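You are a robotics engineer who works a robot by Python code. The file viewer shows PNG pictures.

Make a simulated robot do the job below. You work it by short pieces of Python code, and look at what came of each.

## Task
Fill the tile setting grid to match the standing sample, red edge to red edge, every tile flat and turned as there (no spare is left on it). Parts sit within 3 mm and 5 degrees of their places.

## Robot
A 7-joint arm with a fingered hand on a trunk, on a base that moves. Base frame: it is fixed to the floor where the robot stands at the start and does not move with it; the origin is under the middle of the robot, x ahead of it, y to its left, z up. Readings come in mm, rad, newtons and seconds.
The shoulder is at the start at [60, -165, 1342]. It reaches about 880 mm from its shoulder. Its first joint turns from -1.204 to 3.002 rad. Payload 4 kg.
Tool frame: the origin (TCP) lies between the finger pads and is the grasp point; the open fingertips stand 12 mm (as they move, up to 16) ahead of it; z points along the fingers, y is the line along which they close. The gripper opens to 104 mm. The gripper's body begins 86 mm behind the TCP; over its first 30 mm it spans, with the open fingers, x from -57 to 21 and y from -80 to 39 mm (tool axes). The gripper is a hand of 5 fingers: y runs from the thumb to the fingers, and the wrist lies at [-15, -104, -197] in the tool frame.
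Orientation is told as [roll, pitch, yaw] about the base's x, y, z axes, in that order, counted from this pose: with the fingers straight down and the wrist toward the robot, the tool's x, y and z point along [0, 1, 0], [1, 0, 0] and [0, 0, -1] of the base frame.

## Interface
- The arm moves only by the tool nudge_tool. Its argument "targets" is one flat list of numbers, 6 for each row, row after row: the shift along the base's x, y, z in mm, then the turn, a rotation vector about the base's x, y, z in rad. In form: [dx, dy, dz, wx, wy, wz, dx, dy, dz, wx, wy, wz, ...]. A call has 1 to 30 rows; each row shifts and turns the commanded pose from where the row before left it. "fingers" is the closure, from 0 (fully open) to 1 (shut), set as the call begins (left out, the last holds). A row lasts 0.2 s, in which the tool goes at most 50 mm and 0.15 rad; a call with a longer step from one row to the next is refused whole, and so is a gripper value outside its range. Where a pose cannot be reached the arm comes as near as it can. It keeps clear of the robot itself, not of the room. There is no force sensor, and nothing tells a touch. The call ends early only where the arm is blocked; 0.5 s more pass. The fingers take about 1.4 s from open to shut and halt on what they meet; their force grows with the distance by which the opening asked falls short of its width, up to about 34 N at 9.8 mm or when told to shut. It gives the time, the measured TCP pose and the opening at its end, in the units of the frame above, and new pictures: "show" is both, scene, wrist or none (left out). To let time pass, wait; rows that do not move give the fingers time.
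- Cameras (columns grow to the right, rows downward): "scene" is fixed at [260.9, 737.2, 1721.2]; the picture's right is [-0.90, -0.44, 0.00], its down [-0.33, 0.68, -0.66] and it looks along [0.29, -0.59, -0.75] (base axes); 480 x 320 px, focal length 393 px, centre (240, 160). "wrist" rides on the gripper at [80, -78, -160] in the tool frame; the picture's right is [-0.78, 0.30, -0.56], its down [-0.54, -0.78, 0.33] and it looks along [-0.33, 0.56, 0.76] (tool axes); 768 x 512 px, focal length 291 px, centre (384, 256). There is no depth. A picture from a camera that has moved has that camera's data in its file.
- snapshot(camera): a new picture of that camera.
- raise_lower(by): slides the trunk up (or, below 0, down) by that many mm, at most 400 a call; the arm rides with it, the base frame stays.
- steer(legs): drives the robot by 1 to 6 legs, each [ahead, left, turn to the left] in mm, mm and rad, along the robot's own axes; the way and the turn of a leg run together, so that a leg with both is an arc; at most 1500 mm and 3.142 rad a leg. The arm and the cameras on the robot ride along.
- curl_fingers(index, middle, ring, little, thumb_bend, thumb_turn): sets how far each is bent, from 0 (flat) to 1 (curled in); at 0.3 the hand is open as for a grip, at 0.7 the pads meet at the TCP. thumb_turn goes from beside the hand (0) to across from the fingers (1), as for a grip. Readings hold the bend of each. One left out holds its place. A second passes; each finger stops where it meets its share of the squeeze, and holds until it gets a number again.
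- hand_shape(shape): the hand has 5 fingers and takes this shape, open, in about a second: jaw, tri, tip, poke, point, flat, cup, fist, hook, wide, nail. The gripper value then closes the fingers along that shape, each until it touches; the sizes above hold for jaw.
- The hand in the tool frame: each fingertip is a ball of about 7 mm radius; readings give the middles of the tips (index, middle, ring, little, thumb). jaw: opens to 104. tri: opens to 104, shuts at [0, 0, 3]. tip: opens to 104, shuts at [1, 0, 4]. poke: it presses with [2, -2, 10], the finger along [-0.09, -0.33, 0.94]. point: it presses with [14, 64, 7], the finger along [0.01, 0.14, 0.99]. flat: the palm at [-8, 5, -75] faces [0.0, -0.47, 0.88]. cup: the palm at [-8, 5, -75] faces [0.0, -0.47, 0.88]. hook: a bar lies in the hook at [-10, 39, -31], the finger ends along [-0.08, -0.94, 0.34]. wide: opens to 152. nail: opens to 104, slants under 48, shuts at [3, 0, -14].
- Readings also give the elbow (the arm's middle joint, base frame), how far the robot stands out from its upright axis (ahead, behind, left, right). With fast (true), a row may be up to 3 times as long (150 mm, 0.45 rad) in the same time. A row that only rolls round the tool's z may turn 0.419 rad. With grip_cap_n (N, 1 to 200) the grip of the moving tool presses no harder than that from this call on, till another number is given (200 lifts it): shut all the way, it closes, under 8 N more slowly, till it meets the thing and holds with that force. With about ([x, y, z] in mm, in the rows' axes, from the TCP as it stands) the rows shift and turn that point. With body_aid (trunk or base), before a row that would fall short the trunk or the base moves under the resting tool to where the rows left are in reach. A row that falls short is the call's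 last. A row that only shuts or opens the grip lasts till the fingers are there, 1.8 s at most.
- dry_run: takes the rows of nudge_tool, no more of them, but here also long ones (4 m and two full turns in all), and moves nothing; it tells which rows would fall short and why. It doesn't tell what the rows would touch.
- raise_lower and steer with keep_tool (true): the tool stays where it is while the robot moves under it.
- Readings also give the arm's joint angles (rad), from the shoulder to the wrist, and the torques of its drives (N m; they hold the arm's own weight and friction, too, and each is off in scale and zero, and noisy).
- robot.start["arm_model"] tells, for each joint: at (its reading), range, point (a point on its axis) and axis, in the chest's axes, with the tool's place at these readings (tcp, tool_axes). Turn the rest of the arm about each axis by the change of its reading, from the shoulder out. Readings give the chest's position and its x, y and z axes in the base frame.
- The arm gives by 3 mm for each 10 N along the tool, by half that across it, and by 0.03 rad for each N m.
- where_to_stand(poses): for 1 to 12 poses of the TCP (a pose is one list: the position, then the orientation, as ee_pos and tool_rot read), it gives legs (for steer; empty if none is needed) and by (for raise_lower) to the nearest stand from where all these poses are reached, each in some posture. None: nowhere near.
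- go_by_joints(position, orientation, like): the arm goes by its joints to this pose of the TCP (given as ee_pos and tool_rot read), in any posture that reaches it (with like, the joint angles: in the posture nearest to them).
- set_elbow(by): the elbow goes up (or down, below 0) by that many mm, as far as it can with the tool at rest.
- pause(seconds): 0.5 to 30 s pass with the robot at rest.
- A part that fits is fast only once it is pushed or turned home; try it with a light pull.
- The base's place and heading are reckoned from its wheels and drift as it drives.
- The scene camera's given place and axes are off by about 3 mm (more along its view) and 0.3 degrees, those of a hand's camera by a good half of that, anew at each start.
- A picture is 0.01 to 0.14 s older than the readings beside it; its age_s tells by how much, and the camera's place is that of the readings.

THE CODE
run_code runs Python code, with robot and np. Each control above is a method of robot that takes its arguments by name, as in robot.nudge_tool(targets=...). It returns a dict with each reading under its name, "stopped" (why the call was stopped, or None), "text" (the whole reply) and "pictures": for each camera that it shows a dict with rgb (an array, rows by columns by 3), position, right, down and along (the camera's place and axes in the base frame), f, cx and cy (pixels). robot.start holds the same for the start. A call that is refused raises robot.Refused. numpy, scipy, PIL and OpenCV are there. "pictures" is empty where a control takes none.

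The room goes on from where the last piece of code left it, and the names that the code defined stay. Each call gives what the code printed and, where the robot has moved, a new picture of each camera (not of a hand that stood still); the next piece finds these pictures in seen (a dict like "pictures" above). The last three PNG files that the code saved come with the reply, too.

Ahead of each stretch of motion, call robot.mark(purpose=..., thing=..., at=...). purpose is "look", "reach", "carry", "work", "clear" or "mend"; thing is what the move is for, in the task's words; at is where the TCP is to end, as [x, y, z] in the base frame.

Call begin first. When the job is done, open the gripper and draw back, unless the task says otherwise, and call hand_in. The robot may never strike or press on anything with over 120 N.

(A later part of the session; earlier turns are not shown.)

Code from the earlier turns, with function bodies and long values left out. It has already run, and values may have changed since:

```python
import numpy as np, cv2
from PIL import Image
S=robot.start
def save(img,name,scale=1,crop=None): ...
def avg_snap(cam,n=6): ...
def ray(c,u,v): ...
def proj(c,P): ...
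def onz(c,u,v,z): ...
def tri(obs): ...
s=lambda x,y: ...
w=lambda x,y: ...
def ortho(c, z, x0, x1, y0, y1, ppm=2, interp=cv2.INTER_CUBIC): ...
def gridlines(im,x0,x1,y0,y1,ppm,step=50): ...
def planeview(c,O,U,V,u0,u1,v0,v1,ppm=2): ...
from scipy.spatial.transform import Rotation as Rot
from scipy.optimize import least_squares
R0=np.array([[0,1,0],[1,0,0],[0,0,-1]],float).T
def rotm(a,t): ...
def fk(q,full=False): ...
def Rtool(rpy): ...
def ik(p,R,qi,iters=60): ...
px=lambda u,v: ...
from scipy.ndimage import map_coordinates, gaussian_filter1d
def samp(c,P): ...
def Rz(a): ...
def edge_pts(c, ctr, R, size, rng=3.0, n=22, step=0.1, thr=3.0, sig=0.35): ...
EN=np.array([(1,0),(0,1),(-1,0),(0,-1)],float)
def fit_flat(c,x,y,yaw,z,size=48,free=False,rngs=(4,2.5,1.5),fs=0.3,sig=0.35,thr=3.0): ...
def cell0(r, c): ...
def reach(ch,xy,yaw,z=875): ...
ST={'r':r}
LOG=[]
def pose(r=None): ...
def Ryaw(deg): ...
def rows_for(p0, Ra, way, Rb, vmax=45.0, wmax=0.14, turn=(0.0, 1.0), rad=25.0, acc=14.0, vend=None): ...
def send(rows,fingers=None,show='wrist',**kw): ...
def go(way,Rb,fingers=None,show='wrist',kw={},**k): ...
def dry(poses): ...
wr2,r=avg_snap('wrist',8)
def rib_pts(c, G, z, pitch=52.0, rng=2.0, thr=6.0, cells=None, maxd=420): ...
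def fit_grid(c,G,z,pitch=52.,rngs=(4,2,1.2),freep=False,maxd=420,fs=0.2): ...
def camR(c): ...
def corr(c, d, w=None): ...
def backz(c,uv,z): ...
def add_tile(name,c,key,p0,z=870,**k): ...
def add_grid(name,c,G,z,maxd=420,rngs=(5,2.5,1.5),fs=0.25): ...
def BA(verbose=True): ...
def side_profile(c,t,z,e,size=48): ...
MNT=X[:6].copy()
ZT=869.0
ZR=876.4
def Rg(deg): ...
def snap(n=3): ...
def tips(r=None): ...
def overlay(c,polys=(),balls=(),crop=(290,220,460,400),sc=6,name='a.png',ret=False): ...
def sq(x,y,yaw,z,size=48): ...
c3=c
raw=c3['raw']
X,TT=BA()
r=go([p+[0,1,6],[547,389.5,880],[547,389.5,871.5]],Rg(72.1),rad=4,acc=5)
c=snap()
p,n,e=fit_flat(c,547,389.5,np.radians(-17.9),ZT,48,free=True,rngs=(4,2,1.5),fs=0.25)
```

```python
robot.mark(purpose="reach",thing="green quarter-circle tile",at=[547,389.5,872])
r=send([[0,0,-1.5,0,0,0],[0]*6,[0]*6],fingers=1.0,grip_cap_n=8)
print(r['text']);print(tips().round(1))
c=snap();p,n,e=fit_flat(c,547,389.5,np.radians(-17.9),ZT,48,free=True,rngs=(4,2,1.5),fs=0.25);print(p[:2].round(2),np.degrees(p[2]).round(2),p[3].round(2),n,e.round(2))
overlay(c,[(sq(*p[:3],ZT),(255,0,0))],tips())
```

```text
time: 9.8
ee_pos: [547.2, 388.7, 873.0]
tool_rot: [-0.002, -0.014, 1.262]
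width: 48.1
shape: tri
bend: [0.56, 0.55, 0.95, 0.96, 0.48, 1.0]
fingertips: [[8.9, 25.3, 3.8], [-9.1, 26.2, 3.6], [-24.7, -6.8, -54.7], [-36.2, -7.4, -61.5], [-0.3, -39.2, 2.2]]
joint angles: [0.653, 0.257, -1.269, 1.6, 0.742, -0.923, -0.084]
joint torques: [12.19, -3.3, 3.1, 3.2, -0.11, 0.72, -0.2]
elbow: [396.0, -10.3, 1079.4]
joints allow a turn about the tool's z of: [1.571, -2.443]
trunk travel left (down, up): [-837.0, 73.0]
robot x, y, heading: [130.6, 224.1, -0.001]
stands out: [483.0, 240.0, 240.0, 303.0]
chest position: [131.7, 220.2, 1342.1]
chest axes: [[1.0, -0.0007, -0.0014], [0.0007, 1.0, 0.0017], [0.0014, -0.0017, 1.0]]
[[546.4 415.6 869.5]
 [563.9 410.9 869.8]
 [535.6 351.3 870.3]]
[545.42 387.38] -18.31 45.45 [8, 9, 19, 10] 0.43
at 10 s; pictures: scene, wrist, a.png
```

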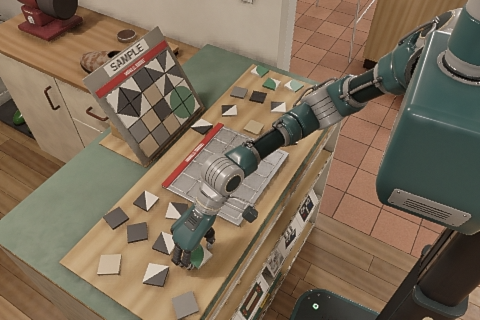

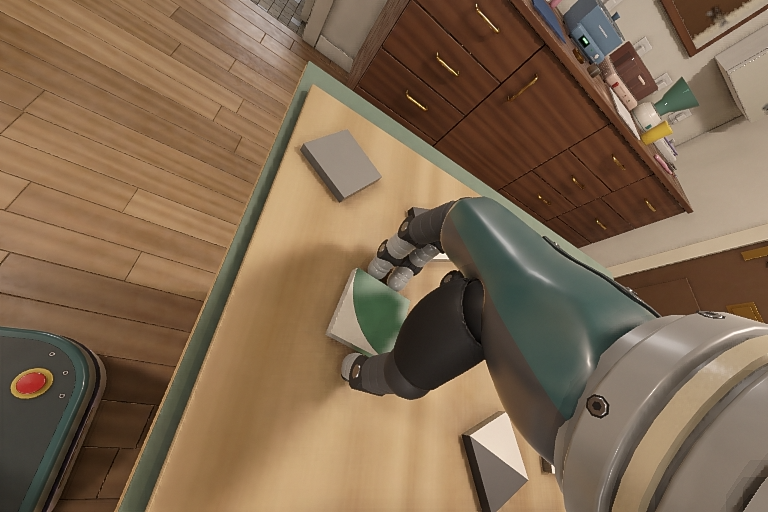

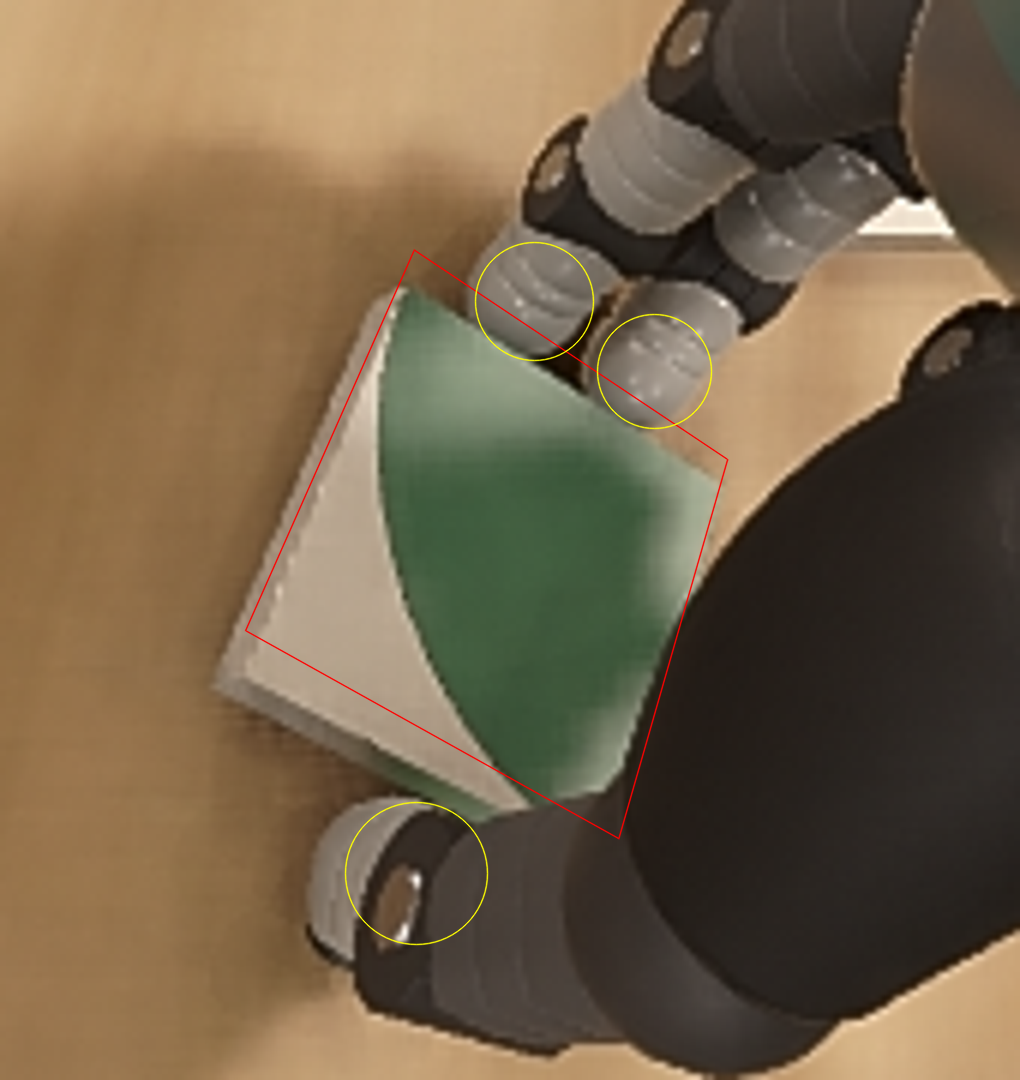

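```python
TILT=0.0
SZ=48.04;TH=8.0
HM=np.zeros((512,768),np.uint8)
cv2.fillPoly(HM,[np.array([(392,356),(397,335),(406,314),(420,296),(440,283),(445,268),(440,240),(445,212),(465,196),(490,198),(560,238),(650,300),(768,300),(768,512),(562,512),(552,460),(510,410),(485,362),(450,380),(420,400),(395,397),(385,380)],np.int32)],1)
HM=cv2.dilate(HM,np.ones((5,5),np.uint8))
def handmask(c,tp=None):
    m=HM.copy()
    if tp is not None:
        th=proj(c,tp[2]);cv2.line(m,tuple(np.int32(th)),(410,int(th[1])+4),1,40)
    return m
def tensor(c):
    if '_T' not in c:
        im=cv2.GaussianBlur(c['rgb'].astype(np.float32),(0,0),0.6)
        gx=cv2.Sobel(im,cv2.CV_32F,1,0,ksize=3)/8;gy_=cv2.Sobel(im,cv2.CV_32F,0,1,ksize=3)/8
        T=np.stack([(gx*gx).sum(2),(gx*gy_).sum(2),(gy_*gy_).sum(2)],-1)
        c['_T']=cv2.resize(T,None,fx=3,fy=3,interpolation=cv2.INTER_LINEAR)
    return c['_T']
def box_edges(c,ctr,R):
    out=[]
    for e in range(4):
        N=R@np.r_[EN[e],0];T=R@np.r_[-EN[e][1],EN[e][0],0]
        out.append((e,0,N,T))
        if (c['position']-ctr-N*24)@N>15: out.append((e,1,N,T))
    return out
def coarse(c,ctr,R,dxy=8,dyaw=5,mask=None,cap=12,st=0.5):
    Tn=tensor(c);best=(-1,);t=np.linspace(-21,21,15)
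    g=np.arange(-dxy,dxy+.01,st);D=np.stack(np.meshgrid(g,g),-1).reshape(-1,2);D3=D@R[:,:2].T
    for a in np.radians(np.arange(-dyaw,dyaw+.01,1.0)):
        Ra=R@Rz(a);sc_=np.zeros(len(D))
        for e,b,N,T in box_edges(c,ctr,Ra):
            P0=ctr+N*SZ/2+t[:,None]*T-Ra[:,2]*TH*b
            u0=proj(c,P0);d=u0[-1]-u0[0];d/=np.linalg.norm(d);n=np.array([-d[1],d[0]])
            uv=proj(c,P0[None]+D3[:,None]);iu=np.clip((uv[...,0]*3).astype(int),0,Tn.shape[1]-1);iv=np.clip((uv[...,1]*3).astype(int),0,Tn.shape[0]-1)
            tt=Tn[iv,iu];gn=np.sqrt(np.maximum(tt@np.array([n[0]**2,2*n[0]*n[1],n[1]**2]),0));gt=np.sqrt(np.maximum(tt@np.array([d[0]**2,2*d[0]*d[1],d[1]**2]),0))
            v=np.maximum(gn-gt,0);v=v/(v+cap)
            if mask is not None:v=np.where(mask[iv//3,iu//3]>0,0.25,v)
            sc_+=v.mean(1)*(0.6 if b else 1)
        i=sc_.argmax()
        if sc_[i]>best[0]:best=(sc_[i],ctr+D3[i],Ra)
    return best
def edge_uv(c,ctr,R,rng,mask,bottom=True,thr=1.5):
    out=[];s=np.arange(-rng-1.5,rng+1.5+1e-6,0.1);t=np.linspace(-21.5,21.5,30)
    for e,b,N,T in box_edges(c,ctr,R):
        if b and not bottom:continue
        P0=ctr+N*SZ/2+t[:,None]*T-R[:,2]*TH*b
        u0=proj(c,P0);d=u0[-1]-u0[0];d/=np.linalg.norm(d);n=np.array([-d[1],d[0]])
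        U=u0[:,None,None,:]+np.array([-1.,0,1.])[None,:,None,None]*d+s[None,None,:,None]*n-0.5
        if '_f' not in c:c['_f']=c['rgb'].astype(np.float32)
        col=np.stack([map_coordinates(c['_f'][...,k],[U[...,1].ravel(),U[...,0].ravel()],order=1,mode='nearest') for k in range(3)],-1).reshape(len(t),3,len(s),3).mean(1)
        g=np.linalg.norm(gaussian_filter1d(col,4.5,axis=1,order=1),axis=2)*10
        for i in range(len(t)):
            iu,iv=int(u0[i,0]),int(u0[i,1])
            if not(2<iu<c['rgb'].shape[1]-2 and 2<iv<c['rgb'].shape[0]-2):continue
            if mask is not None and mask[iv,iu]:continue
            gi=g[i];j=np.argmax(np.where(np.abs(s)<=rng,gi,-1))
            if abs(s[j])>rng-0.15 or gi[j]<thr:continue
            a=b_=j
            while a>0 and gi[j]*1.02>=gi[a-1]>0.65*gi[j]:a-=1
            while b_<len(s)-1 and gi[j]*1.02>=gi[b_+1]>0.65*gi[j]:b_+=1
            wv=gi[a:b_+1]-0.65*gi[j];out.append((e,b,*(u0[i]+n*(s[a:b_+1]*wv).sum()/wv.sum()),gi[j]))
    return np.array(out)
def fit_box(c,ctr,R,mask=None,sz=50.,stilt=0.1,rngs=(2.2,1.5,1.2),wb=0.5):
    c0_,R0_=ctr.copy(),R.copy();v=np.zeros(6)
    for rng in rngs:
        O=edge_uv(c,c0_+v[:3],Rot.from_rotvec(v[3:]).as_matrix()@R0_,rng,mask)
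        E=O[:,0].astype(int);Bm=O[:,1];W=np.minimum(1,O[:,4]/12)**.7*np.where(Bm>0,wb,1)
        N2=np.c_[EN[E],np.zeros(len(E))];T2=np.c_[-EN[E][:,1],EN[E][:,0],np.zeros(len(E))]
        A_=N2*SZ/2-T2*24-np.outer(Bm,[0,0,TH]);B_=A_+T2*48
        def raw(v):
            Rr=Rot.from_rotvec(v[3:]).as_matrix()@R0_
            a=proj(c,c0_+v[:3]+A_@Rr.T);b=proj(c,c0_+v[:3]+B_@Rr.T);d=b-a;d/=np.linalg.norm(d,axis=1)[:,None]
            return (O[:,2]-a[:,0])*d[:,1]-(O[:,3]-a[:,1])*d[:,0]
        wr_=np.ones(len(E))
        for it in range(4):
            sol=least_squares(lambda v:np.r_[raw(v)*W*wr_/0.5,v[2]/sz,v[3:5]/stilt],v,x_scale=[1,1,1,.02,.02,.02]);v=sol.x
            wr_=1/np.sqrt(1+(raw(v)/0.35)**2)
    rr=raw(v);ok=np.abs(rr)<0.6
    sd=np.sqrt(np.diag(np.linalg.inv(sol.jac.T@sol.jac)))
    Rr=Rot.from_rotvec(v[3:]).as_matrix()@R0_
    return dict(p=c0_+v[:3],R=Rr,yaw=np.degrees(np.arctan2(Rr[1,0],Rr[0,0])),tilt=np.degrees(Rr[:2,2]),n=[int((ok&(E==e)&(Bm==0)).sum()) for e in range(4)]+[int((ok&(Bm>0)).sum())],med=np.median(np.abs(rr)),sd=sd,O=O[ok])
def fmt(f): return f"p {f['p'].round(2)} yaw {f['yaw']:.2f} tilt {f['tilt'].round(1)} n {f['n']} med {f['med']:.2f} sd {f['sd'][:3].round(2)}"
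def boxpolys(f,col=(255,0,0)):
    k=np.array([[1,1,0],[1,-1,0],[-1,-1,0],[-1,1,0]])*SZ/2
    return [(f['p']+k@f['R'].T,col)]
def campose(c):
    # tool pose that belongs to this picture's camera data
    Rc=camR(c['raw']);Rt=Rc@CT_R.T;u_,_,v_=np.linalg.svd(Rt);Rt=u_@v_
    return c['raw']['position']-Rt@CT_p,Rt
ps_=[];Rs_=[]
for r_ in LOG+[S]:
    p_,R_=pose(r_);w_=r_['pictures']['wrist'];ps_.append(R_.T@(w_['position']-p_));Rs_.append(R_.T@camR(w_))
print(np.round(ps_,2));CT_p=np.mean(ps_,0);u_,_,v_=np.linalg.svd(np.mean(Rs_,0));CT_R=u_@v_
def ctips(c):
    p,R=campose(c);return p+np.array(ST['r']['fingertips'])[[0,1,4]]@R.T
def intool(c,f):
    p,R=campose(c);return R.T@(f['p']-p),R.T@f['R']
m=handmask(c,ctips(c))
b=coarse(c,np.array([546,385,ZT]),Rz(np.radians(-17.9)),mask=m);f0=fit_box(c,b[1],b[2],m,sz=0.3,stilt=0.003);print(b[0],fmt(f0))
f1=fit_box(c,b[1],b[2],m);print(fmt(f1));h0=intool(c,f1);print(h0[0].round(2))
robot.mark(purpose="carry",thing="green quarter-circle tile",at=[515,60,884])
p,Ra=pose()
r=go([p+[0,0,16]],Ra,acc=8);print(r['fingertips'])
c=snap();m=handmask(c,ctips(c));p,R=campose(c)
b=coarse(c,p+R@h0[0],R@h0[1],mask=m);f1=fit_box(c,b[1],b[2],m);print(b[0],fmt(f1));h1=intool(c,f1);print(h1[0].round(2))
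overlay(c,boxpolys(f1),ctips(c))
```

```text
[[  79.5   -78.35 -158.91]
 [  80.59  -77.82 -159.47]
 [  78.93  -77.28 -158.88]
 [  80.84  -78.69 -157.58]
 [  78.84  -77.78 -159.93]]
2.6115363178086572 p [545.58 383.46 868.78] yaw -17.54 tilt [0.  0.1] n [0, 30, 26, 11, 41] med 0.13 sd [0.14 0.12 0.26]
p [546.   383.82 867.77] yaw -17.21 tilt [ 0.4 -0.4] n [1, 30, 25, 11, 41] med 0.09 sd [0.53 0.36 1.14]
[-1.45 -4.26  3.72]
t 11.5 rows 3 at [544.8 390.2 884.8] err [-2.4  1.5 -4.2] rot err [ 0.53 -0.05 -0.06] w 39.7
[[9.0, 19.4, 3.9], [-8.4, 20.1, 2.8], [-25.2, -6.8, -64.0], [-35.7, -7.3, -68.6], [-0.3, -39.2, 2.2]]
2.1417175337927628 p [540.56 380.89 881.21] yaw -16.93 tilt [-1.8 -1.9] n [0, 18, 29, 9, 19] med 0.16 sd [0.64 0.48 1.59]
[ 0.93 -9.98  4.02]
at 12 s; pictures: scene, wrist, a.png
```

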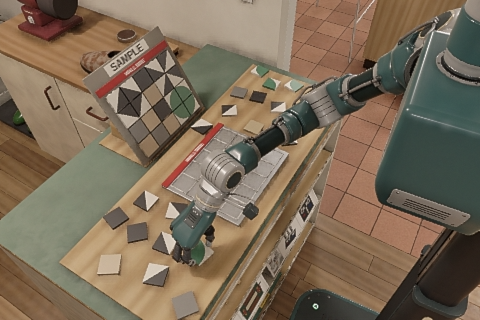

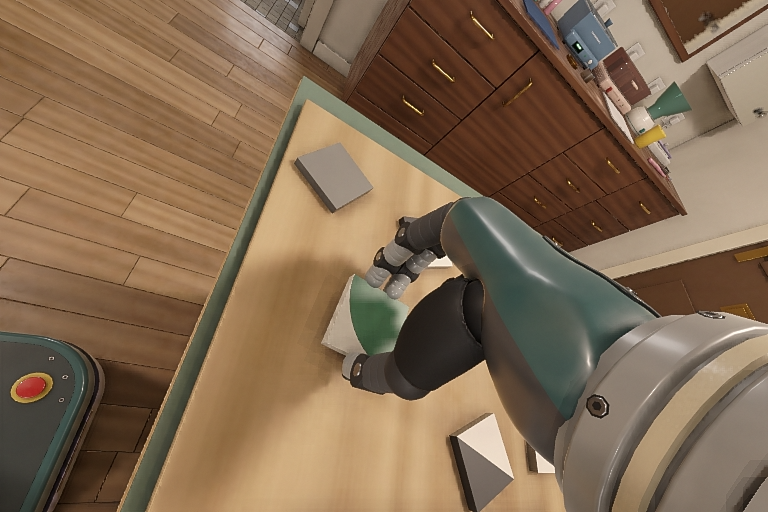

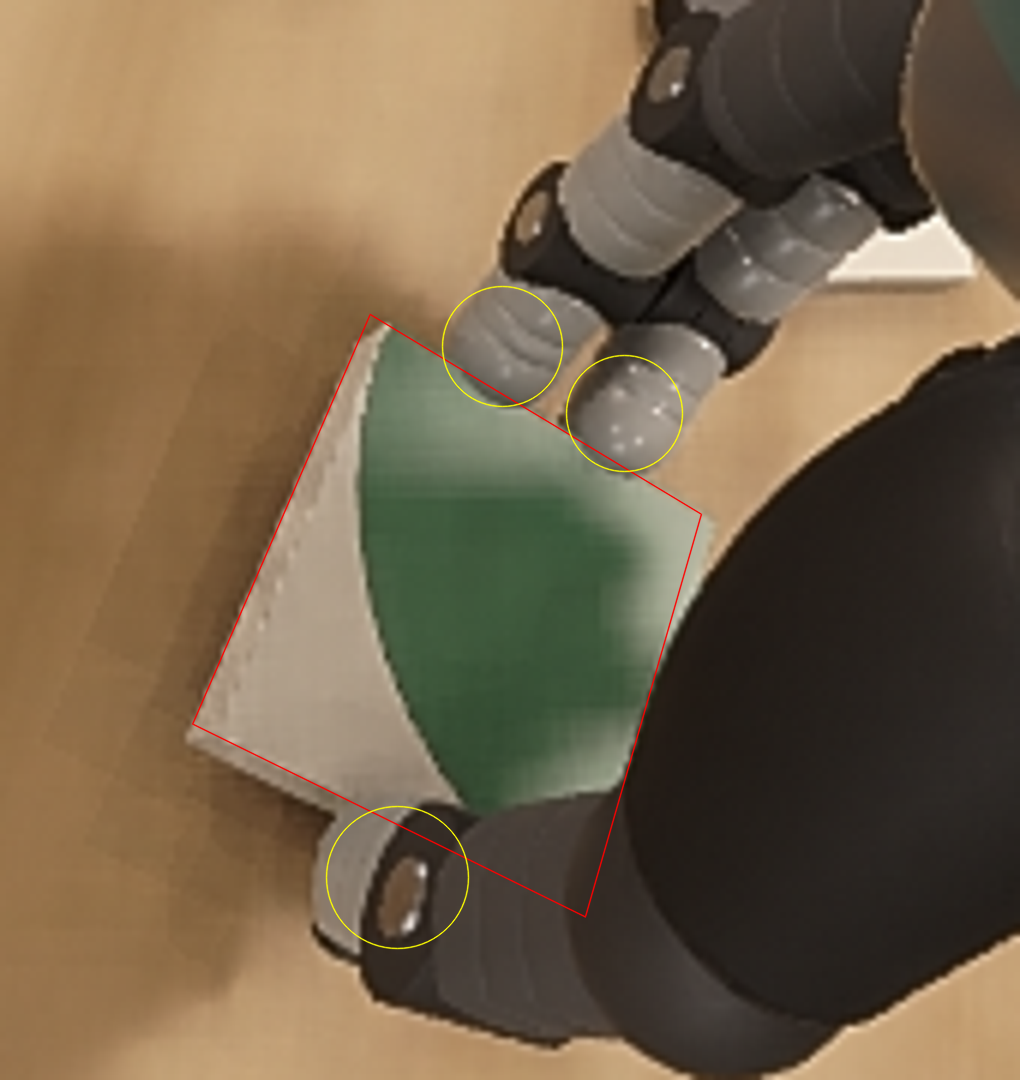

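```python
c=snap(8);c5=c
print(np.round([np.degrees(Rot.from_matrix(CT_R.T@R_).as_rotvec()) for R_ in Rs_],2))
m=handmask(c,ctips(c))
for z in (878,880,882):
    cs=[onz(c,290+u/6,220+v/6,z) for u,v in [(395,328),(225,712),(715,520)]];print(z,np.round(cs,1),np.linalg.norm(cs[0]-cs[1]).round(1),np.linalg.norm(cs[0]-cs[2]).round(1))
cs=[onz(c,290+u/6,220+v/6,880) for u,v in [(395,328),(225,712),(715,520)]]
f1=fit_box(c,(cs[1]+cs[2])/2,Rz(np.radians(-17.5)),m,rngs=(1.8,1.5,1.2));print(fmt(f1));h1=intool(c,f1);print(h1[0].round(2),h1[1].round(3))
print(ST['r']['text'])
im=overlay(c,boxpolys(f1),ctips(c),crop=(310,250,430,390),sc=8,ret=True);im2=overlay(c,[],[],crop=(310,250,430,390),sc=8,ret=True)
Image.fromarray(np.hstack([im,im2])).save('a.png')
s3,_=avg_snap('scene',3);save(s3['rgb'],'b.png',12,(160,210,240,280))
```

```text
[[ 0.02 -0.02  0.04]
 [ 0.13  0.09 -0.04]
 [-0.01 -0.09 -0.07]
 [-0.03  0.    0.12]
 [-0.1   0.01 -0.05]]
878 [[529.8 411.7 878. ]
 [514.6 366.8 878. ]
 [576.4 398.3 878. ]] 47.5 48.6
880 [[528.7 410.8 880. ]
 [513.7 366.4 880. ]
 [574.8 397.5 880. ]] 46.9 48.0
882 [[527.7 409.9 882. ]
 [512.9 366.  882. ]
 [573.2 396.8 882. ]] 46.3 47.4
p [546.87 383.41 873.06] yaw -16.10 tilt [-0.8 -4.9] n [0, 19, 20, 0, 40] med 0.15 sd [0.67 0.46 1.67]
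[-4.3  -5.83 12.27] [[-1.     0.028 -0.014]
 [ 0.029  0.998 -0.063]
 [ 0.012 -0.064 -0.998]]
time: 11.5
ee_pos: [544.8, 390.2, 884.8]
tool_rot: [0.0, -0.023, 1.261]
width: 39.7
shape: tri
bend: [0.61, 0.61, 1.0, 1.0, 0.51, 1.0]
fingertips: [[9.0, 19.4, 3.9], [-8.4, 20.1, 2.8], [-25.2, -6.8, -64.0], [-35.7, -7.3, -68.6], [-0.3, -39.2, 2.2]]
joint angles: [0.66, 0.265, -1.258, 1.639, 0.74, -0.948, -0.065]
joint torques: [13.37, -2.88, 4.79, 5.26, 0.01, 0.7, -0.15]
elbow: [396.6, -12.3, 1080.0]
joints allow a turn about the tool's z of: [1.571, -2.967]
trunk travel left (down, up): [-837.0, 73.0]
robot x, y, heading: [130.6, 224.2, -0.001]
stands out: [481.0, 240.0, 240.0, 304.0]
chest position: [132.0, 221.9, 1341.6]
chest axes: [[1.0, -0.0006, -0.0022], [0.0006, 1.0, 0.001], [0.0022, -0.001, 1.0]]
at 12 s; pictures: a.png, b.png
```

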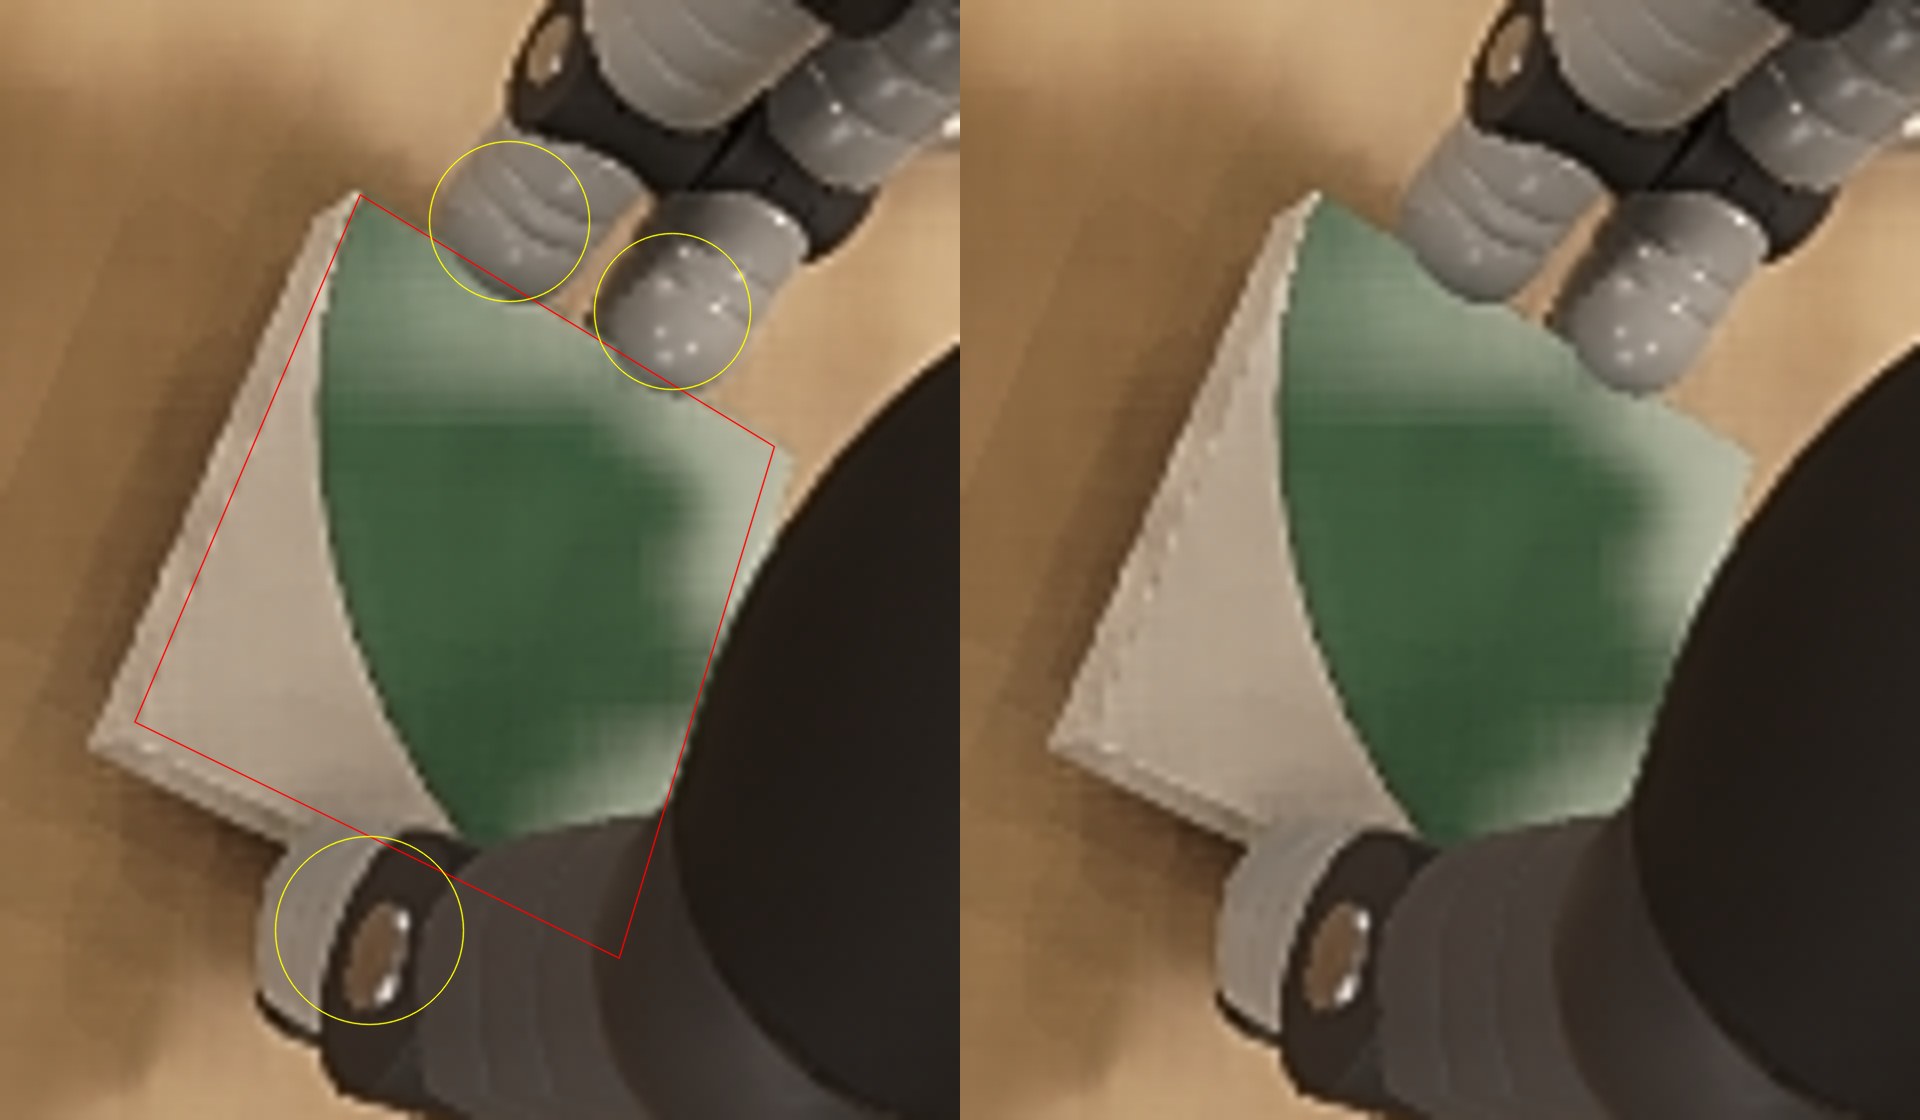

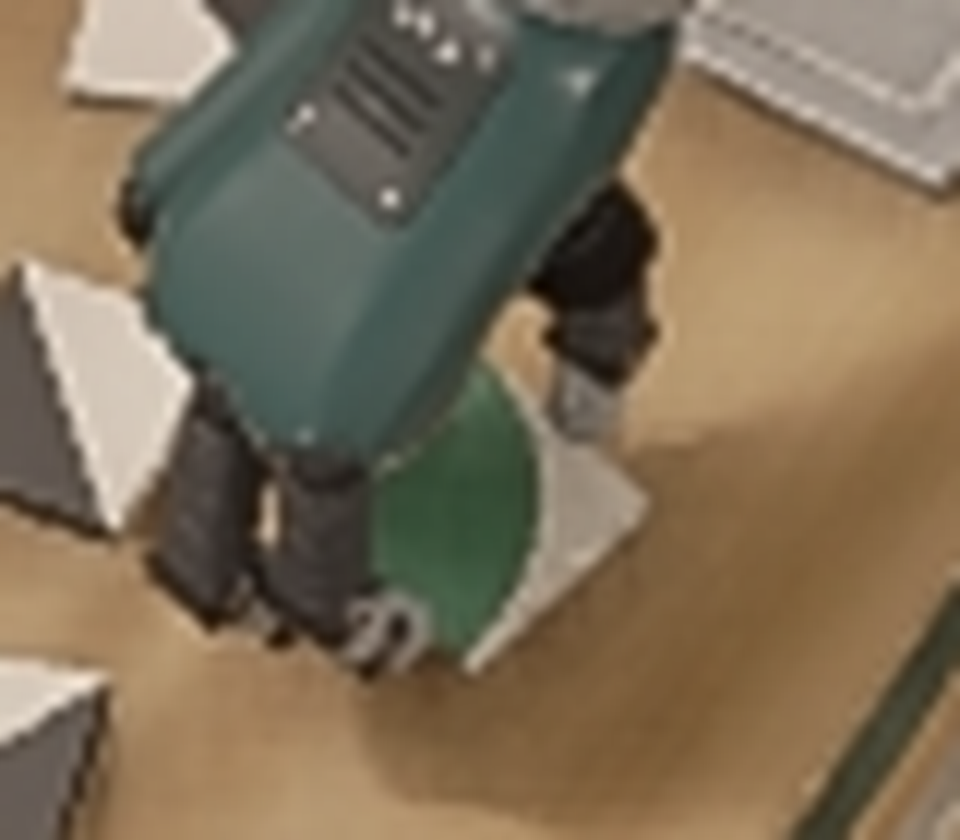

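```python
c2=corr(wr2,MNT)
f=fit_box(c2,np.array([545,378,ZT]),Rz(np.radians(-18.6)),None,sz=0.3,stilt=0.003);print(fmt(f))
# arc radius about the green corner (+x,+y)
cor=f['p']+f['R']@np.array([24,24,0])
for a in range(185,270,10):
    rr=np.arange(42,52,0.1);d=f['R']@np.array([np.cos(np.radians(a)),np.sin(np.radians(a)),0])
    col=samp(c2,cor+rr[:,None]*d);g=np.gradient(gaussian_filter1d(col[:,0]-col[:,1],3));print(a,rr[g.argmax()].round(1),end='; ')
im=planeview(c2,f['p'],-f['R'][:,1],f['R'][:,0],-32,32,-32,32,12)
im2=overlay(c5,[],[],crop=(330,250,500,420),sc=5,ret=True)
for x in range(330,500,10):
    cv2.line(im2,((x-330)*5,0),((x-330)*5,850),(0,0,255),1);cv2.putText(im2,str(x),((x-330)*5+2,12),0,0.4,(255,0,0),1)
for y in range(250,420,10):
    cv2.line(im2,(0,(y-250)*5),(850,(y-250)*5),(0,0,255),1);cv2.putText(im2,str(y),(2,(y-250)*5-2),0,0.4,(255,0,0),1)
Image.fromarray(im).save('a.png');Image.fromarray(im2).save('b.png')
```

```text
p [544.66 377.69 868.58] yaw -18.58 tilt [0.1 0.1] n [26, 26, 29, 30, 57] med 0.17 sd [0.14 0.11 0.24]
185 47.7; 195 47.4; 205 47.9; 215 47.8; 225 47.8; 235 47.6; 245 47.5; 255 49.4; 265 48.0;
at 12 s; pictures: a.png, b.png
```

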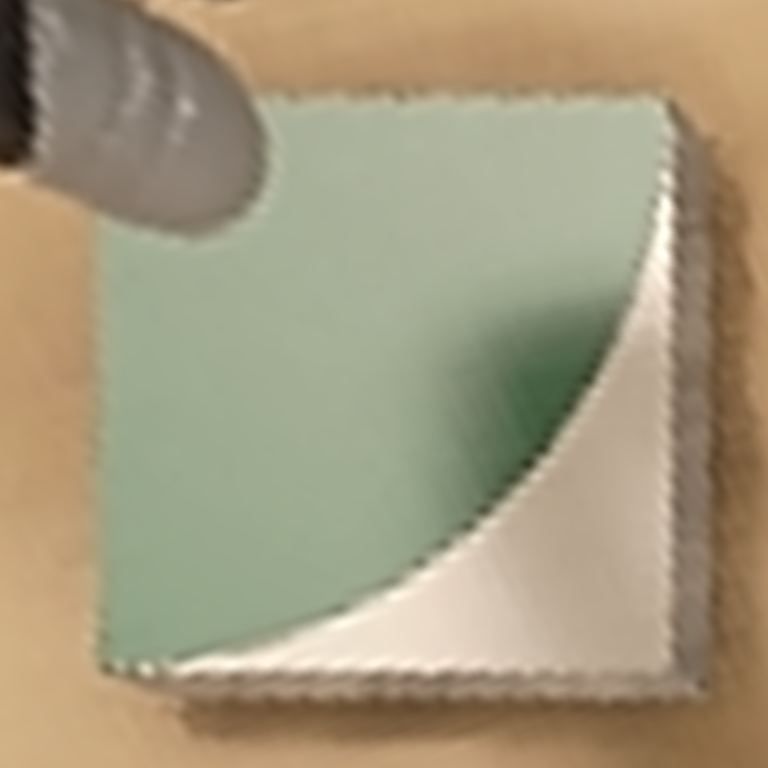

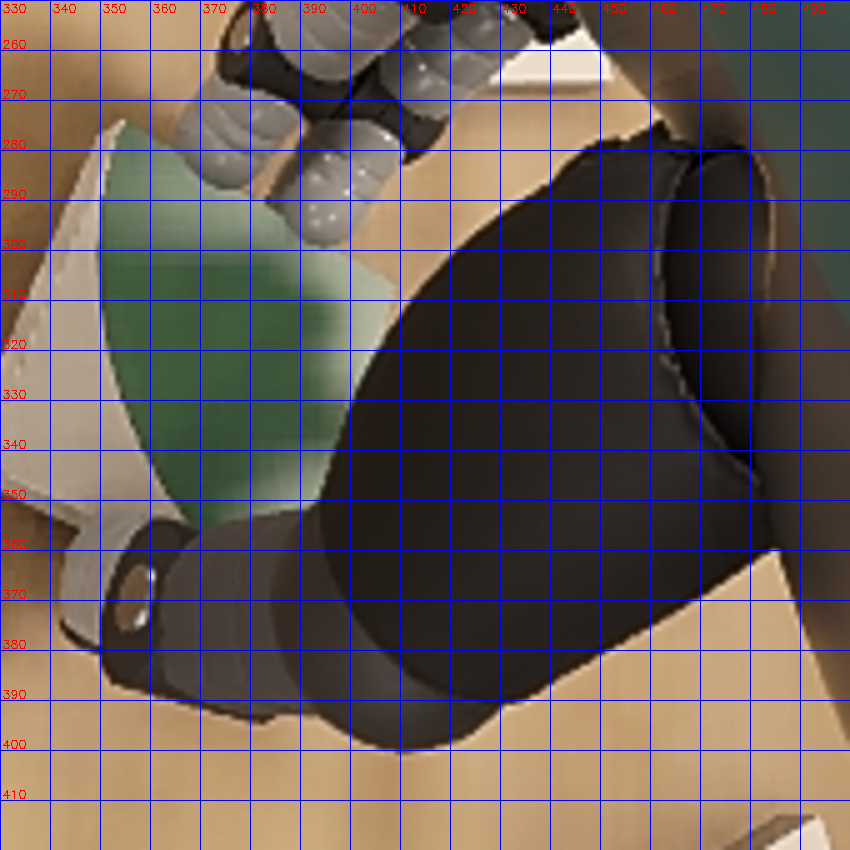

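```python
HM=np.zeros((512,768),np.uint8)
cv2.fillPoly(HM,[np.array([(392,353),(396,342),(400,330),(405,318),(412,309),(420,301),(430,293),(440,286),(448,278),(443,268),(446,255),(440,240),(445,212),(465,196),(490,198),(560,238),(650,300),(768,300),(768,512),(562,512),(552,460),(510,410),(485,362),(450,380),(420,401),(395,397),(385,380)],np.int32)],1)
def handmask(c,tp=None):
    m=HM.copy()
    near=cv2.dilate(HM,np.ones((11,11),np.uint8))
    m|=((c['rgb'].max(2)<48)&(near>0)).astype(np.uint8)
    m=cv2.dilate(m,cv2.getStructuringElement(cv2.MORPH_ELLIPSE,(5,5)))
    if tp is not None:
        th=proj(c,tp[2]);cv2.circle(m,tuple(np.int32(th)),17,1,-1);cv2.line(m,tuple(np.int32(th+[10,5])),(400,int(th[1]*.5+188)),1,42)
        for k in (0,1):
            u=proj(c,tp[k]);cv2.circle(m,tuple(np.int32(u)),12,1,-1);cv2.line(m,tuple(np.int32(u+[6,-8])),(int(400+k*20),int(235+k*15)),1,24)
    return m
def model_pts(c,ctr,R,pat=None,wb=0.6,n=30):
    # local points, tangents, weights, labels ; pat=(kind,(sx,sy)) corner of the dark / green part
    Pl=[];Tl=[];W=[];L=[];t=np.linspace(-22,22,n);cl=R.T@(c['position']-ctr)
    for e in range(4):
        N=np.r_[EN[e],0];T=np.r_[-EN[e][1],EN[e][0],0]
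        Pl.append(N*SZ/2+t[:,None]*T);Tl.append(np.tile(T,(n,1)));W+=[1]*n;L+=[e]*n
        if cl@N>24+25 and wb>0:
            Pl.append(N*SZ/2+t[:,None]*T-[0,0,TH-0.2]);Tl.append(np.tile(T,(n,1)));W+=[wb]*n;L+=[4]*n
    if pat is not None:
        k,(sx,sy)=pat
        if k=='G':
            a=np.radians(np.linspace(20,70,n));Pl.append(np.c_[sx*(24-47.8*np.cos(a)),sy*(24-47.8*np.sin(a)),0*a]);Tl.append(np.c_[sx*np.sin(a),-sy*np.cos(a),0*a])
        else:
            tt=np.linspace(-19,19,n);Pl.append(np.c_[sx*tt,-sy*tt,0*tt]);Tl.append(np.tile([sx*.707,-sy*.707,0],(n,1)))
        W+=[1]*n;L+=[5]*n
    return np.vstack(Pl),np.vstack(Tl),np.array(W,float),np.array(L)
def pn(c,ctr,R,Pl,Tl):
    u=proj(c,ctr+Pl@R.T);d=proj(c,ctr+(Pl+Tl*0.5)@R.T)-u;d/=np.linalg.norm(d,axis=1)[:,None]
    return u,d,np.c_[-d[:,1],d[:,0]]
def coarse(c,ctr,R,pat=None,dxy=8,dyaw=5,mask=None,cap=10,st=0.5):
    Tn=tensor(c);best=(-1,)
    g=np.arange(-dxy,dxy+.01,st);D=np.stack(np.meshgrid(g,g),-1).reshape(-1,2);D3=D@R[:,:2].T
    Pl,Tl,W,L=model_pts(c,ctr,R,pat,wb=0.8,n=14)
    for a in np.radians(np.arange(-dyaw,dyaw+.01,1.0)):
        Ra=R@Rz(a);_,d,n=pn(c,ctr,Ra,Pl,Tl)
        uv=proj(c,(ctr+Pl@Ra.T)[None]+D3[:,None]);iu=np.clip((uv[...,0]*3).astype(int),0,Tn.shape[1]-1);iv=np.clip((uv[...,1]*3).astype(int),0,Tn.shape[0]-1)
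        tt=Tn[iv,iu];q=lambda v:np.sqrt(np.maximum((tt*np.c_[v[:,0]**2,2*v[:,0]*v[:,1],v[:,1]**2]).sum(-1),0))
        v=np.maximum(q(n)-q(d),0);v=v/(v+cap)
        if mask is not None:v=np.where(mask[iv//3,iu//3]>0,0.25,v)
        sc_=v@W/W.sum();i=sc_.argmax()
        if sc_[i]>best[0]:best=(sc_[i],ctr+D3[i],Ra)
    return best
def detect(c,u0,d,n,rng,mask,thr=1.5):
    s=np.arange(-rng-1.5,rng+1.5+1e-6,0.1)
    U=u0[:,None,None,:]+np.array([-1.,0,1.])[None,:,None,None]*d[:,None,None,:]+s[None,None,:,None]*n[:,None,None,:]-0.5
    if '_f' not in c:c['_f']=c['rgb'].astype(np.float32)
    col=np.stack([map_coordinates(c['_f'][...,k],[U[...,1].ravel(),U[...,0].ravel()],order=1,mode='nearest') for k in range(3)],-1).reshape(len(u0),3,len(s),3).mean(1)
    g=np.linalg.norm(gaussian_filter1d(col,4.5,axis=1,order=1),axis=2)*10
    off=np.zeros(len(u0));st_=np.zeros(len(u0));H_,W_=c['rgb'].shape[:2]
    for i in range(len(u0)):
        iu,iv=int(u0[i,0]),int(u0[i,1])
        if not(2<iu<W_-2 and 2<iv<H_-2) or (mask is not None and mask[iv,iu]):continue
        gi=g[i];j=np.argmax(np.where(np.abs(s)<=rng,gi,-1))
        if abs(s[j])>rng-0.15 or gi[j]<thr:continue
        a=b_=j
        while a>0 and gi[j]*1.02>=gi[a-1]>0.65*gi[j]:a-=1
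        while b_<len(s)-1 and gi[j]*1.02>=gi[b_+1]>0.65*gi[j]:b_+=1
        wv=gi[a:b_+1]-0.65*gi[j];off[i]=(s[a:b_+1]*wv).sum()/wv.sum();st_[i]=gi[j]
    return u0+n*off[:,None],st_
def fit_box(c,ctr,R,pat=None,mask=None,sz=50.,stilt=0.1,rngs=(2.2,1.6,1.2),wb=0.6):
    c0_,R0_=ctr.copy(),R.copy();v=np.zeros(6)
    PL,TL,W0,L0=model_pts(c,ctr,R,pat,wb)
    for rng in rngs:
        u,d,n=pn(c,c0_+v[:3],Rot.from_rotvec(v[3:]).as_matrix()@R0_,PL,TL)
        uv,st_=detect(c,u,d,n,rng,mask);k=st_>0
        Pl,Tl,L,uv=PL[k],TL[k],L0[k],uv[k];W=W0[k]*np.minimum(1,st_[k]/15)
        def raw(v):
            u,d,n=pn(c,c0_+v[:3],Rot.from_rotvec(v[3:]).as_matrix()@R0_,Pl,Tl);return ((uv-u)*n).sum(1)
        wr_=np.ones(len(L))
        for it in range(4):
            sol=least_squares(lambda v:np.r_[raw(v)*W*wr_/0.5,v[2]/sz,v[3:5]/stilt],v,x_scale=[1,1,1,.02,.02,.02]);v=sol.x
            wr_=1/np.sqrt(1+(raw(v)/0.4)**2)
    rr=raw(v);ok=np.abs(rr)<0.6
    sd=np.sqrt(np.diag(np.linalg.inv(sol.jac.T@sol.jac)))
    Rr=Rot.from_rotvec(v[3:]).as_matrix()@R0_
    return dict(p=c0_+v[:3],R=Rr,yaw=np.degrees(np.arctan2(Rr[1,0],Rr[0,0])),tilt=np.degrees(Rr[:2,2]),n=[int((ok&(L==e)).sum()) for e in range(6)],med=np.median(np.abs(rr)),sd=sd,uv=uv[ok],pat=pat,res=[round(float(np.mean(rr[ok&(L==e)])),2) if (ok&(L==e)).any() else None for e in range(6)])
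def show_fit(c,f,name='a.png',crop=(305,245,435,385),sc=7,extra=(),balls=()):
    im=overlay(c,list(extra),balls,crop=crop,sc=sc,ret=True)
    Pl,Tl,W,L=model_pts(c,f['p'],f['R'],f['pat'],n=15)
    for u in (proj(c,f['p']+Pl@f['R'].T)-crop[:2])*sc: cv2.circle(im,tuple(np.int32(u)),2,(255,0,0),-1)
    if name: Image.fromarray(im).save(name)
    return im
c=c5;m=handmask(c,ctips(c))
pat=('G',(1,1))
b=coarse(c,np.array([545,382,878.]),Rz(np.radians(-17.5)),pat,mask=m);f1=fit_box(c,b[1],b[2],pat,m);print(b[0],fmt(f1),f1['res']);h1=intool(c,f1);print(h1[0].round(2))
show_fit(c,f1)
f=fit_box(c2,np.array([545,378,ZT]),Rz(np.radians(-18.6)),pat);print(fmt(f),f['res'])
```

```text
0.44505740031143276 p [543.  380.2 881.1] yaw -16.65 tilt [-1.2 -2.5] n [2, 12, 18, 9, 40, 25] med 0.12 sd [0.36 0.22 0.7 ] [0.01, 0.01, -0.06, -0.03, 0.07, 0.01]
[-1.61 -9.89  4.13]
p [545.21 378.09 867.49] yaw -18.53 tilt [-0.1 -0.1] n [26, 26, 29, 30, 58, 30] med 0.08 sd [0.31 0.23 0.57] [0.02, -0.02, 0.02, 0.03, -0.1, 0.04]
at 12 s; pictures: a.png
```

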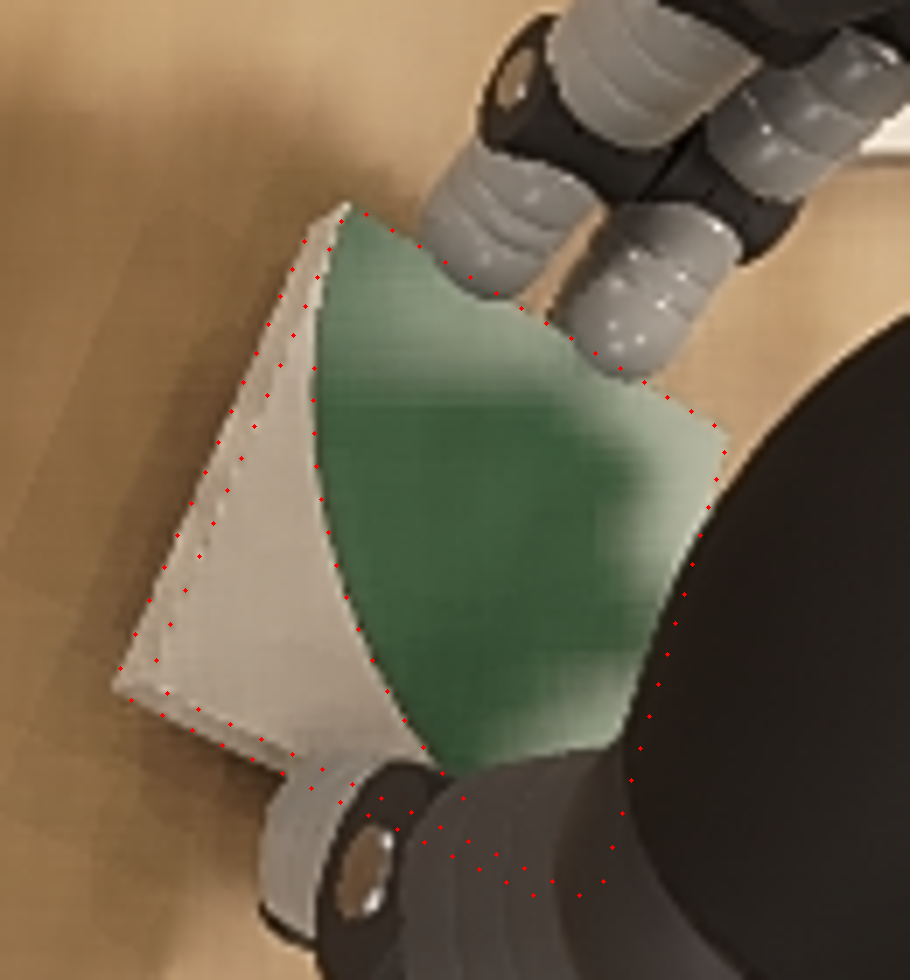

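```python
G=X[8:11].copy();MNT=X[:6].copy()
def cell(r_,c_,G_=None):
    g=G if G_ is None else G_
    return g[:2]+Rz(g[2])[:2,:2]@np.array([(1.5-r_)*52,(2-c_)*52])
Rt_=lambda deg:Ryaw(deg)@Rot.from_rotvec([-0.028,0,0]).as_matrix()
Rc_=Ryaw(63.3);Rc_=Rt_(71.4)@pose(LOG[0])[1].T@Rc_;Rc_=Rt_(72.1)@pose(LOG[1])[1].T@Rc_
CMD={'p':np.array([545.5,389.1,885.4]),'R':Rc_}
print('rot cmd-meas',np.degrees(Rot.from_matrix(Rc_@pose()[1].T).as_rotvec()).round(2))
def send(rows,fingers=None,show='wrist',**kw):
    rows=np.round(np.asarray(rows,float).reshape(-1,6),5)
    a=dict(targets=[float(x) for x in rows.ravel()],show=show,**kw)
    if fingers is not None:a['fingers']=float(fingers)
    r=robot.nudge_tool(**a);ST['r']=r;LOG.append(r)
    for w_ in rows:
        CMD['p']=CMD['p']+w_[:3];CMD['R']=Rot.from_rotvec(w_[3:]).as_matrix()@CMD['R']
    p2,R2=pose()
    print(' t',r['time'],'rows',len(rows),'at',p2,'meas-cmd',(p2-CMD['p']).round(1),np.degrees(Rot.from_matrix(R2@CMD['R'].T).as_rotvec()).round(2),'w',r['width'])
    if r['stopped'] or 'short' in r['text']:
        print('STOPPED',r['stopped'],r['text']);raise RuntimeError('stopped')
    return r
def go(way,Rb,fingers=None,show='none',kw={},**k):
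    return send(rows_for(CMD['p'],CMD['R'],way,Rb,**k),fingers,show,**kw)
def tile_move(f,pt,Rt):
    # commanded pose that brings the held tile f to pose (pt,Rt)
    D=Rt@f['R'].T
    return pt+D@(CMD['p']-f['p']),D@CMD['R']
def grid_fit(c,G0=None,z=None,maxd=330):
    p,n,e,_=fit_grid(c,G if G0 is None else G0,ZR if z is None else z,rngs=(4,2,1.2),freep=True,maxd=maxd)
    return p,n,e
ZR=876.5
Rt=Rz(G[2]-np.pi/2)
pc,Rc_=tile_move(f1,np.r_[cell(3,3),ZR+8+6],Rt)
print(pc,np.degrees(Rot.from_matrix(Rc_@R0.T).as_euler('xyz')))
robot.mark(purpose="carry",thing="green quarter-circle tile",at=[float(pc[0]),float(pc[1]),886])
r=go([CMD['p']+[0,-4,24],pc+[0,25,12],pc],Rc_,turn=(0.05,0.92),vmax=38,acc=10)
print(r['fingertips'])
c=snap(5);c6=c;m=handmask(c,ctips(c));p,R=campose(c)
b=coarse(c,p+R@h1[0],R@h1[1],pat,dxy=4,dyaw=3,mask=m);f2=fit_box(c,b[1],b[2],pat,m);print(b[0],fmt(f2),f2['res']);h2=intool(c,f2);print(h2[0].round(2))
g,n,e=grid_fit(c);print(g[:2],np.degrees(g[2]),g[3],n,e,cell(3,3,g))
show_fit(c,f2,extra=[(sq(*cell(3,3,g),g[2],ZR,52),(0,0,255))],crop=(290,235,450,400),sc=6)
```

```text
rot cmd-meas [-0.07 -0.03  0.13]
[525.10053857  74.63511174 894.34556046] [ 0.34026612  1.51563036 -5.93306223]
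 t 14.8 rows 14 at [524.4  74.9 893.1] meas-cmd [-0.7  0.3 -1.2] [-0.01 -0.14 -0.03] w 38.9
[[7.6, 18.9, 3.8], [-8.8, 20.1, 3.8], [-24.4, -3.4, -65.0], [-37.3, -5.2, -71.9], [-0.6, -37.6, 3.2]]
0.4795736812510649 p [513.68  75.71 888.78] yaw -95.71 tilt [-0.4 -1. ] n [1, 9, 25, 8, 37, 24] med 0.07 sd [0.28 0.33 0.79] [0.05, 0.03, -0.02, -0.06, 0.03, 0.04]
[ -1.74 -10.03   4.79]
[597.51988046 121.55242294] -5.053938436305711 51.633737419953704 [50, 32] 0.22193082965351607 [515.24226494  76.62588307]
at 15 s; pictures: scene, wrist, a.png
```

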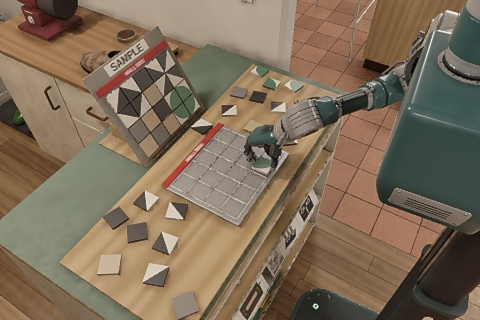

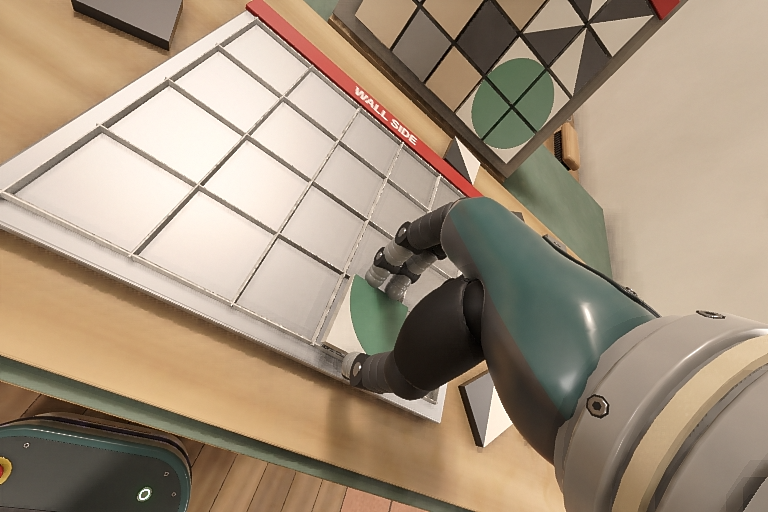

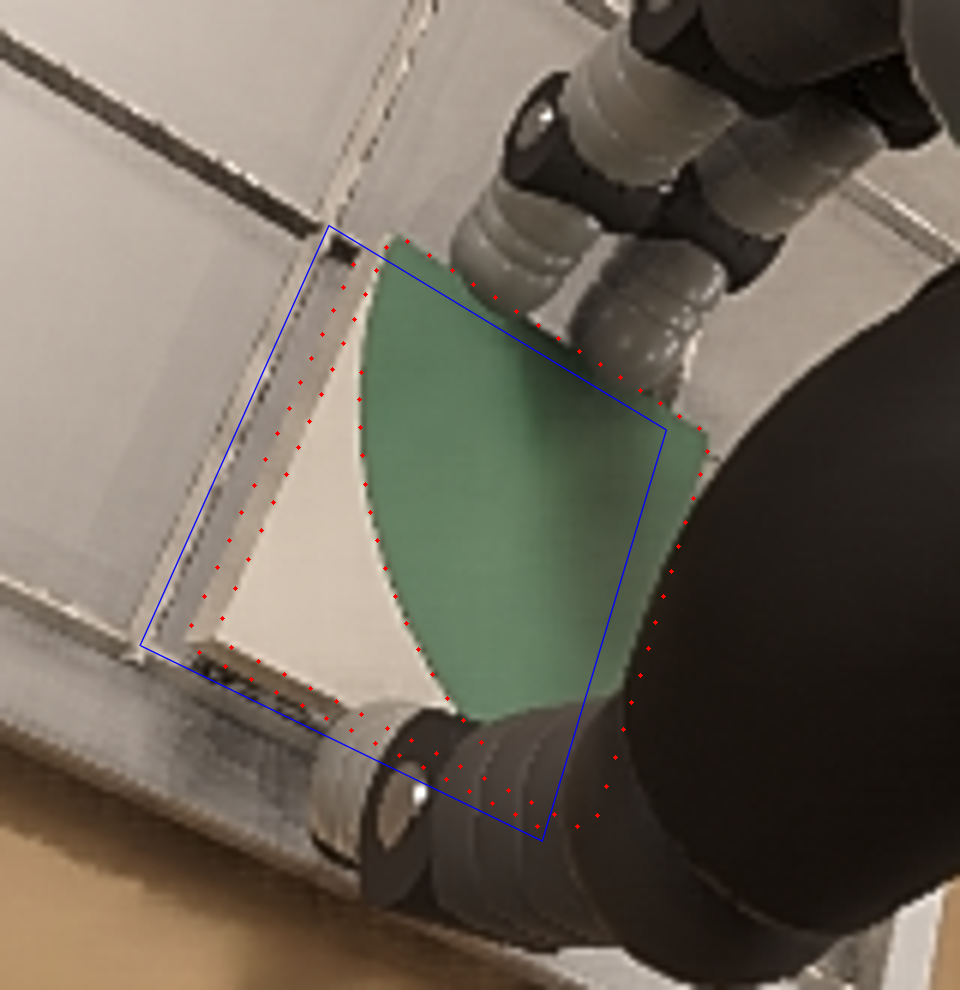

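```python
c=c6
save(c['rgb'],'a.png',8,(80,100,260,270))
o=ortho(c,876.5,480,730,40,280,5); Image.fromarray(gridlines(o,480,730,40,280,5,20)).save('b.png')
# mean profiles across ribs in the grid frame
import matplotlib; matplotlib.use('Agg'); import matplotlib.pyplot as plt
fig,axs=plt.subplots(2,1,figsize=(14,10))
g=np.array([597.5,121.2,np.radians(-5.03)]);R=Rz(g[2]);C=np.array([g[0],g[1],876.5]);s=np.arange(-8,8,0.1)
for ax,lines in [(0,[(-2,1),(-1,2),(-1,1),(0,2),(0,1),(1,1)]),(1,[(2.5,-1.5),(2.5,-.5),(1.5,-1.5),(1.5,-.5),(.5,-1.5),(.5,-.5),(-.5,-1.5),(-.5,-.5)])]:
    for i,j in lines:
        P0=C+R[:,ax]*i*52+R[:,1-ax]*j*52
        P=P0+R[:,1-ax]*np.linspace(-20,20,60)[:,None,None]+R[:,ax]*s[None,:,None]
        d=P0-c['position'];axs[ax].plot(s,samp(c,P).mean((0,2)),label=f'{i},{j} slope {d@R[:,ax]/-d[2]:.2f}')
    axs[ax].legend();axs[ax].grid();axs[ax].set_xticks(range(-8,9))
plt.tight_layout();plt.savefig('c.png')
```

```text
Traceback (most recent call last):
  File "code28", line 6, in <module>
    import matplotlib; matplotlib.use('Agg'); import matplotlib.pyplot as plt
    ^^^^^^^^^^^^^^^^^
ModuleNotFoundError: No module named 'matplotlib'
at 15 s; pictures: a.png, b.png
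```

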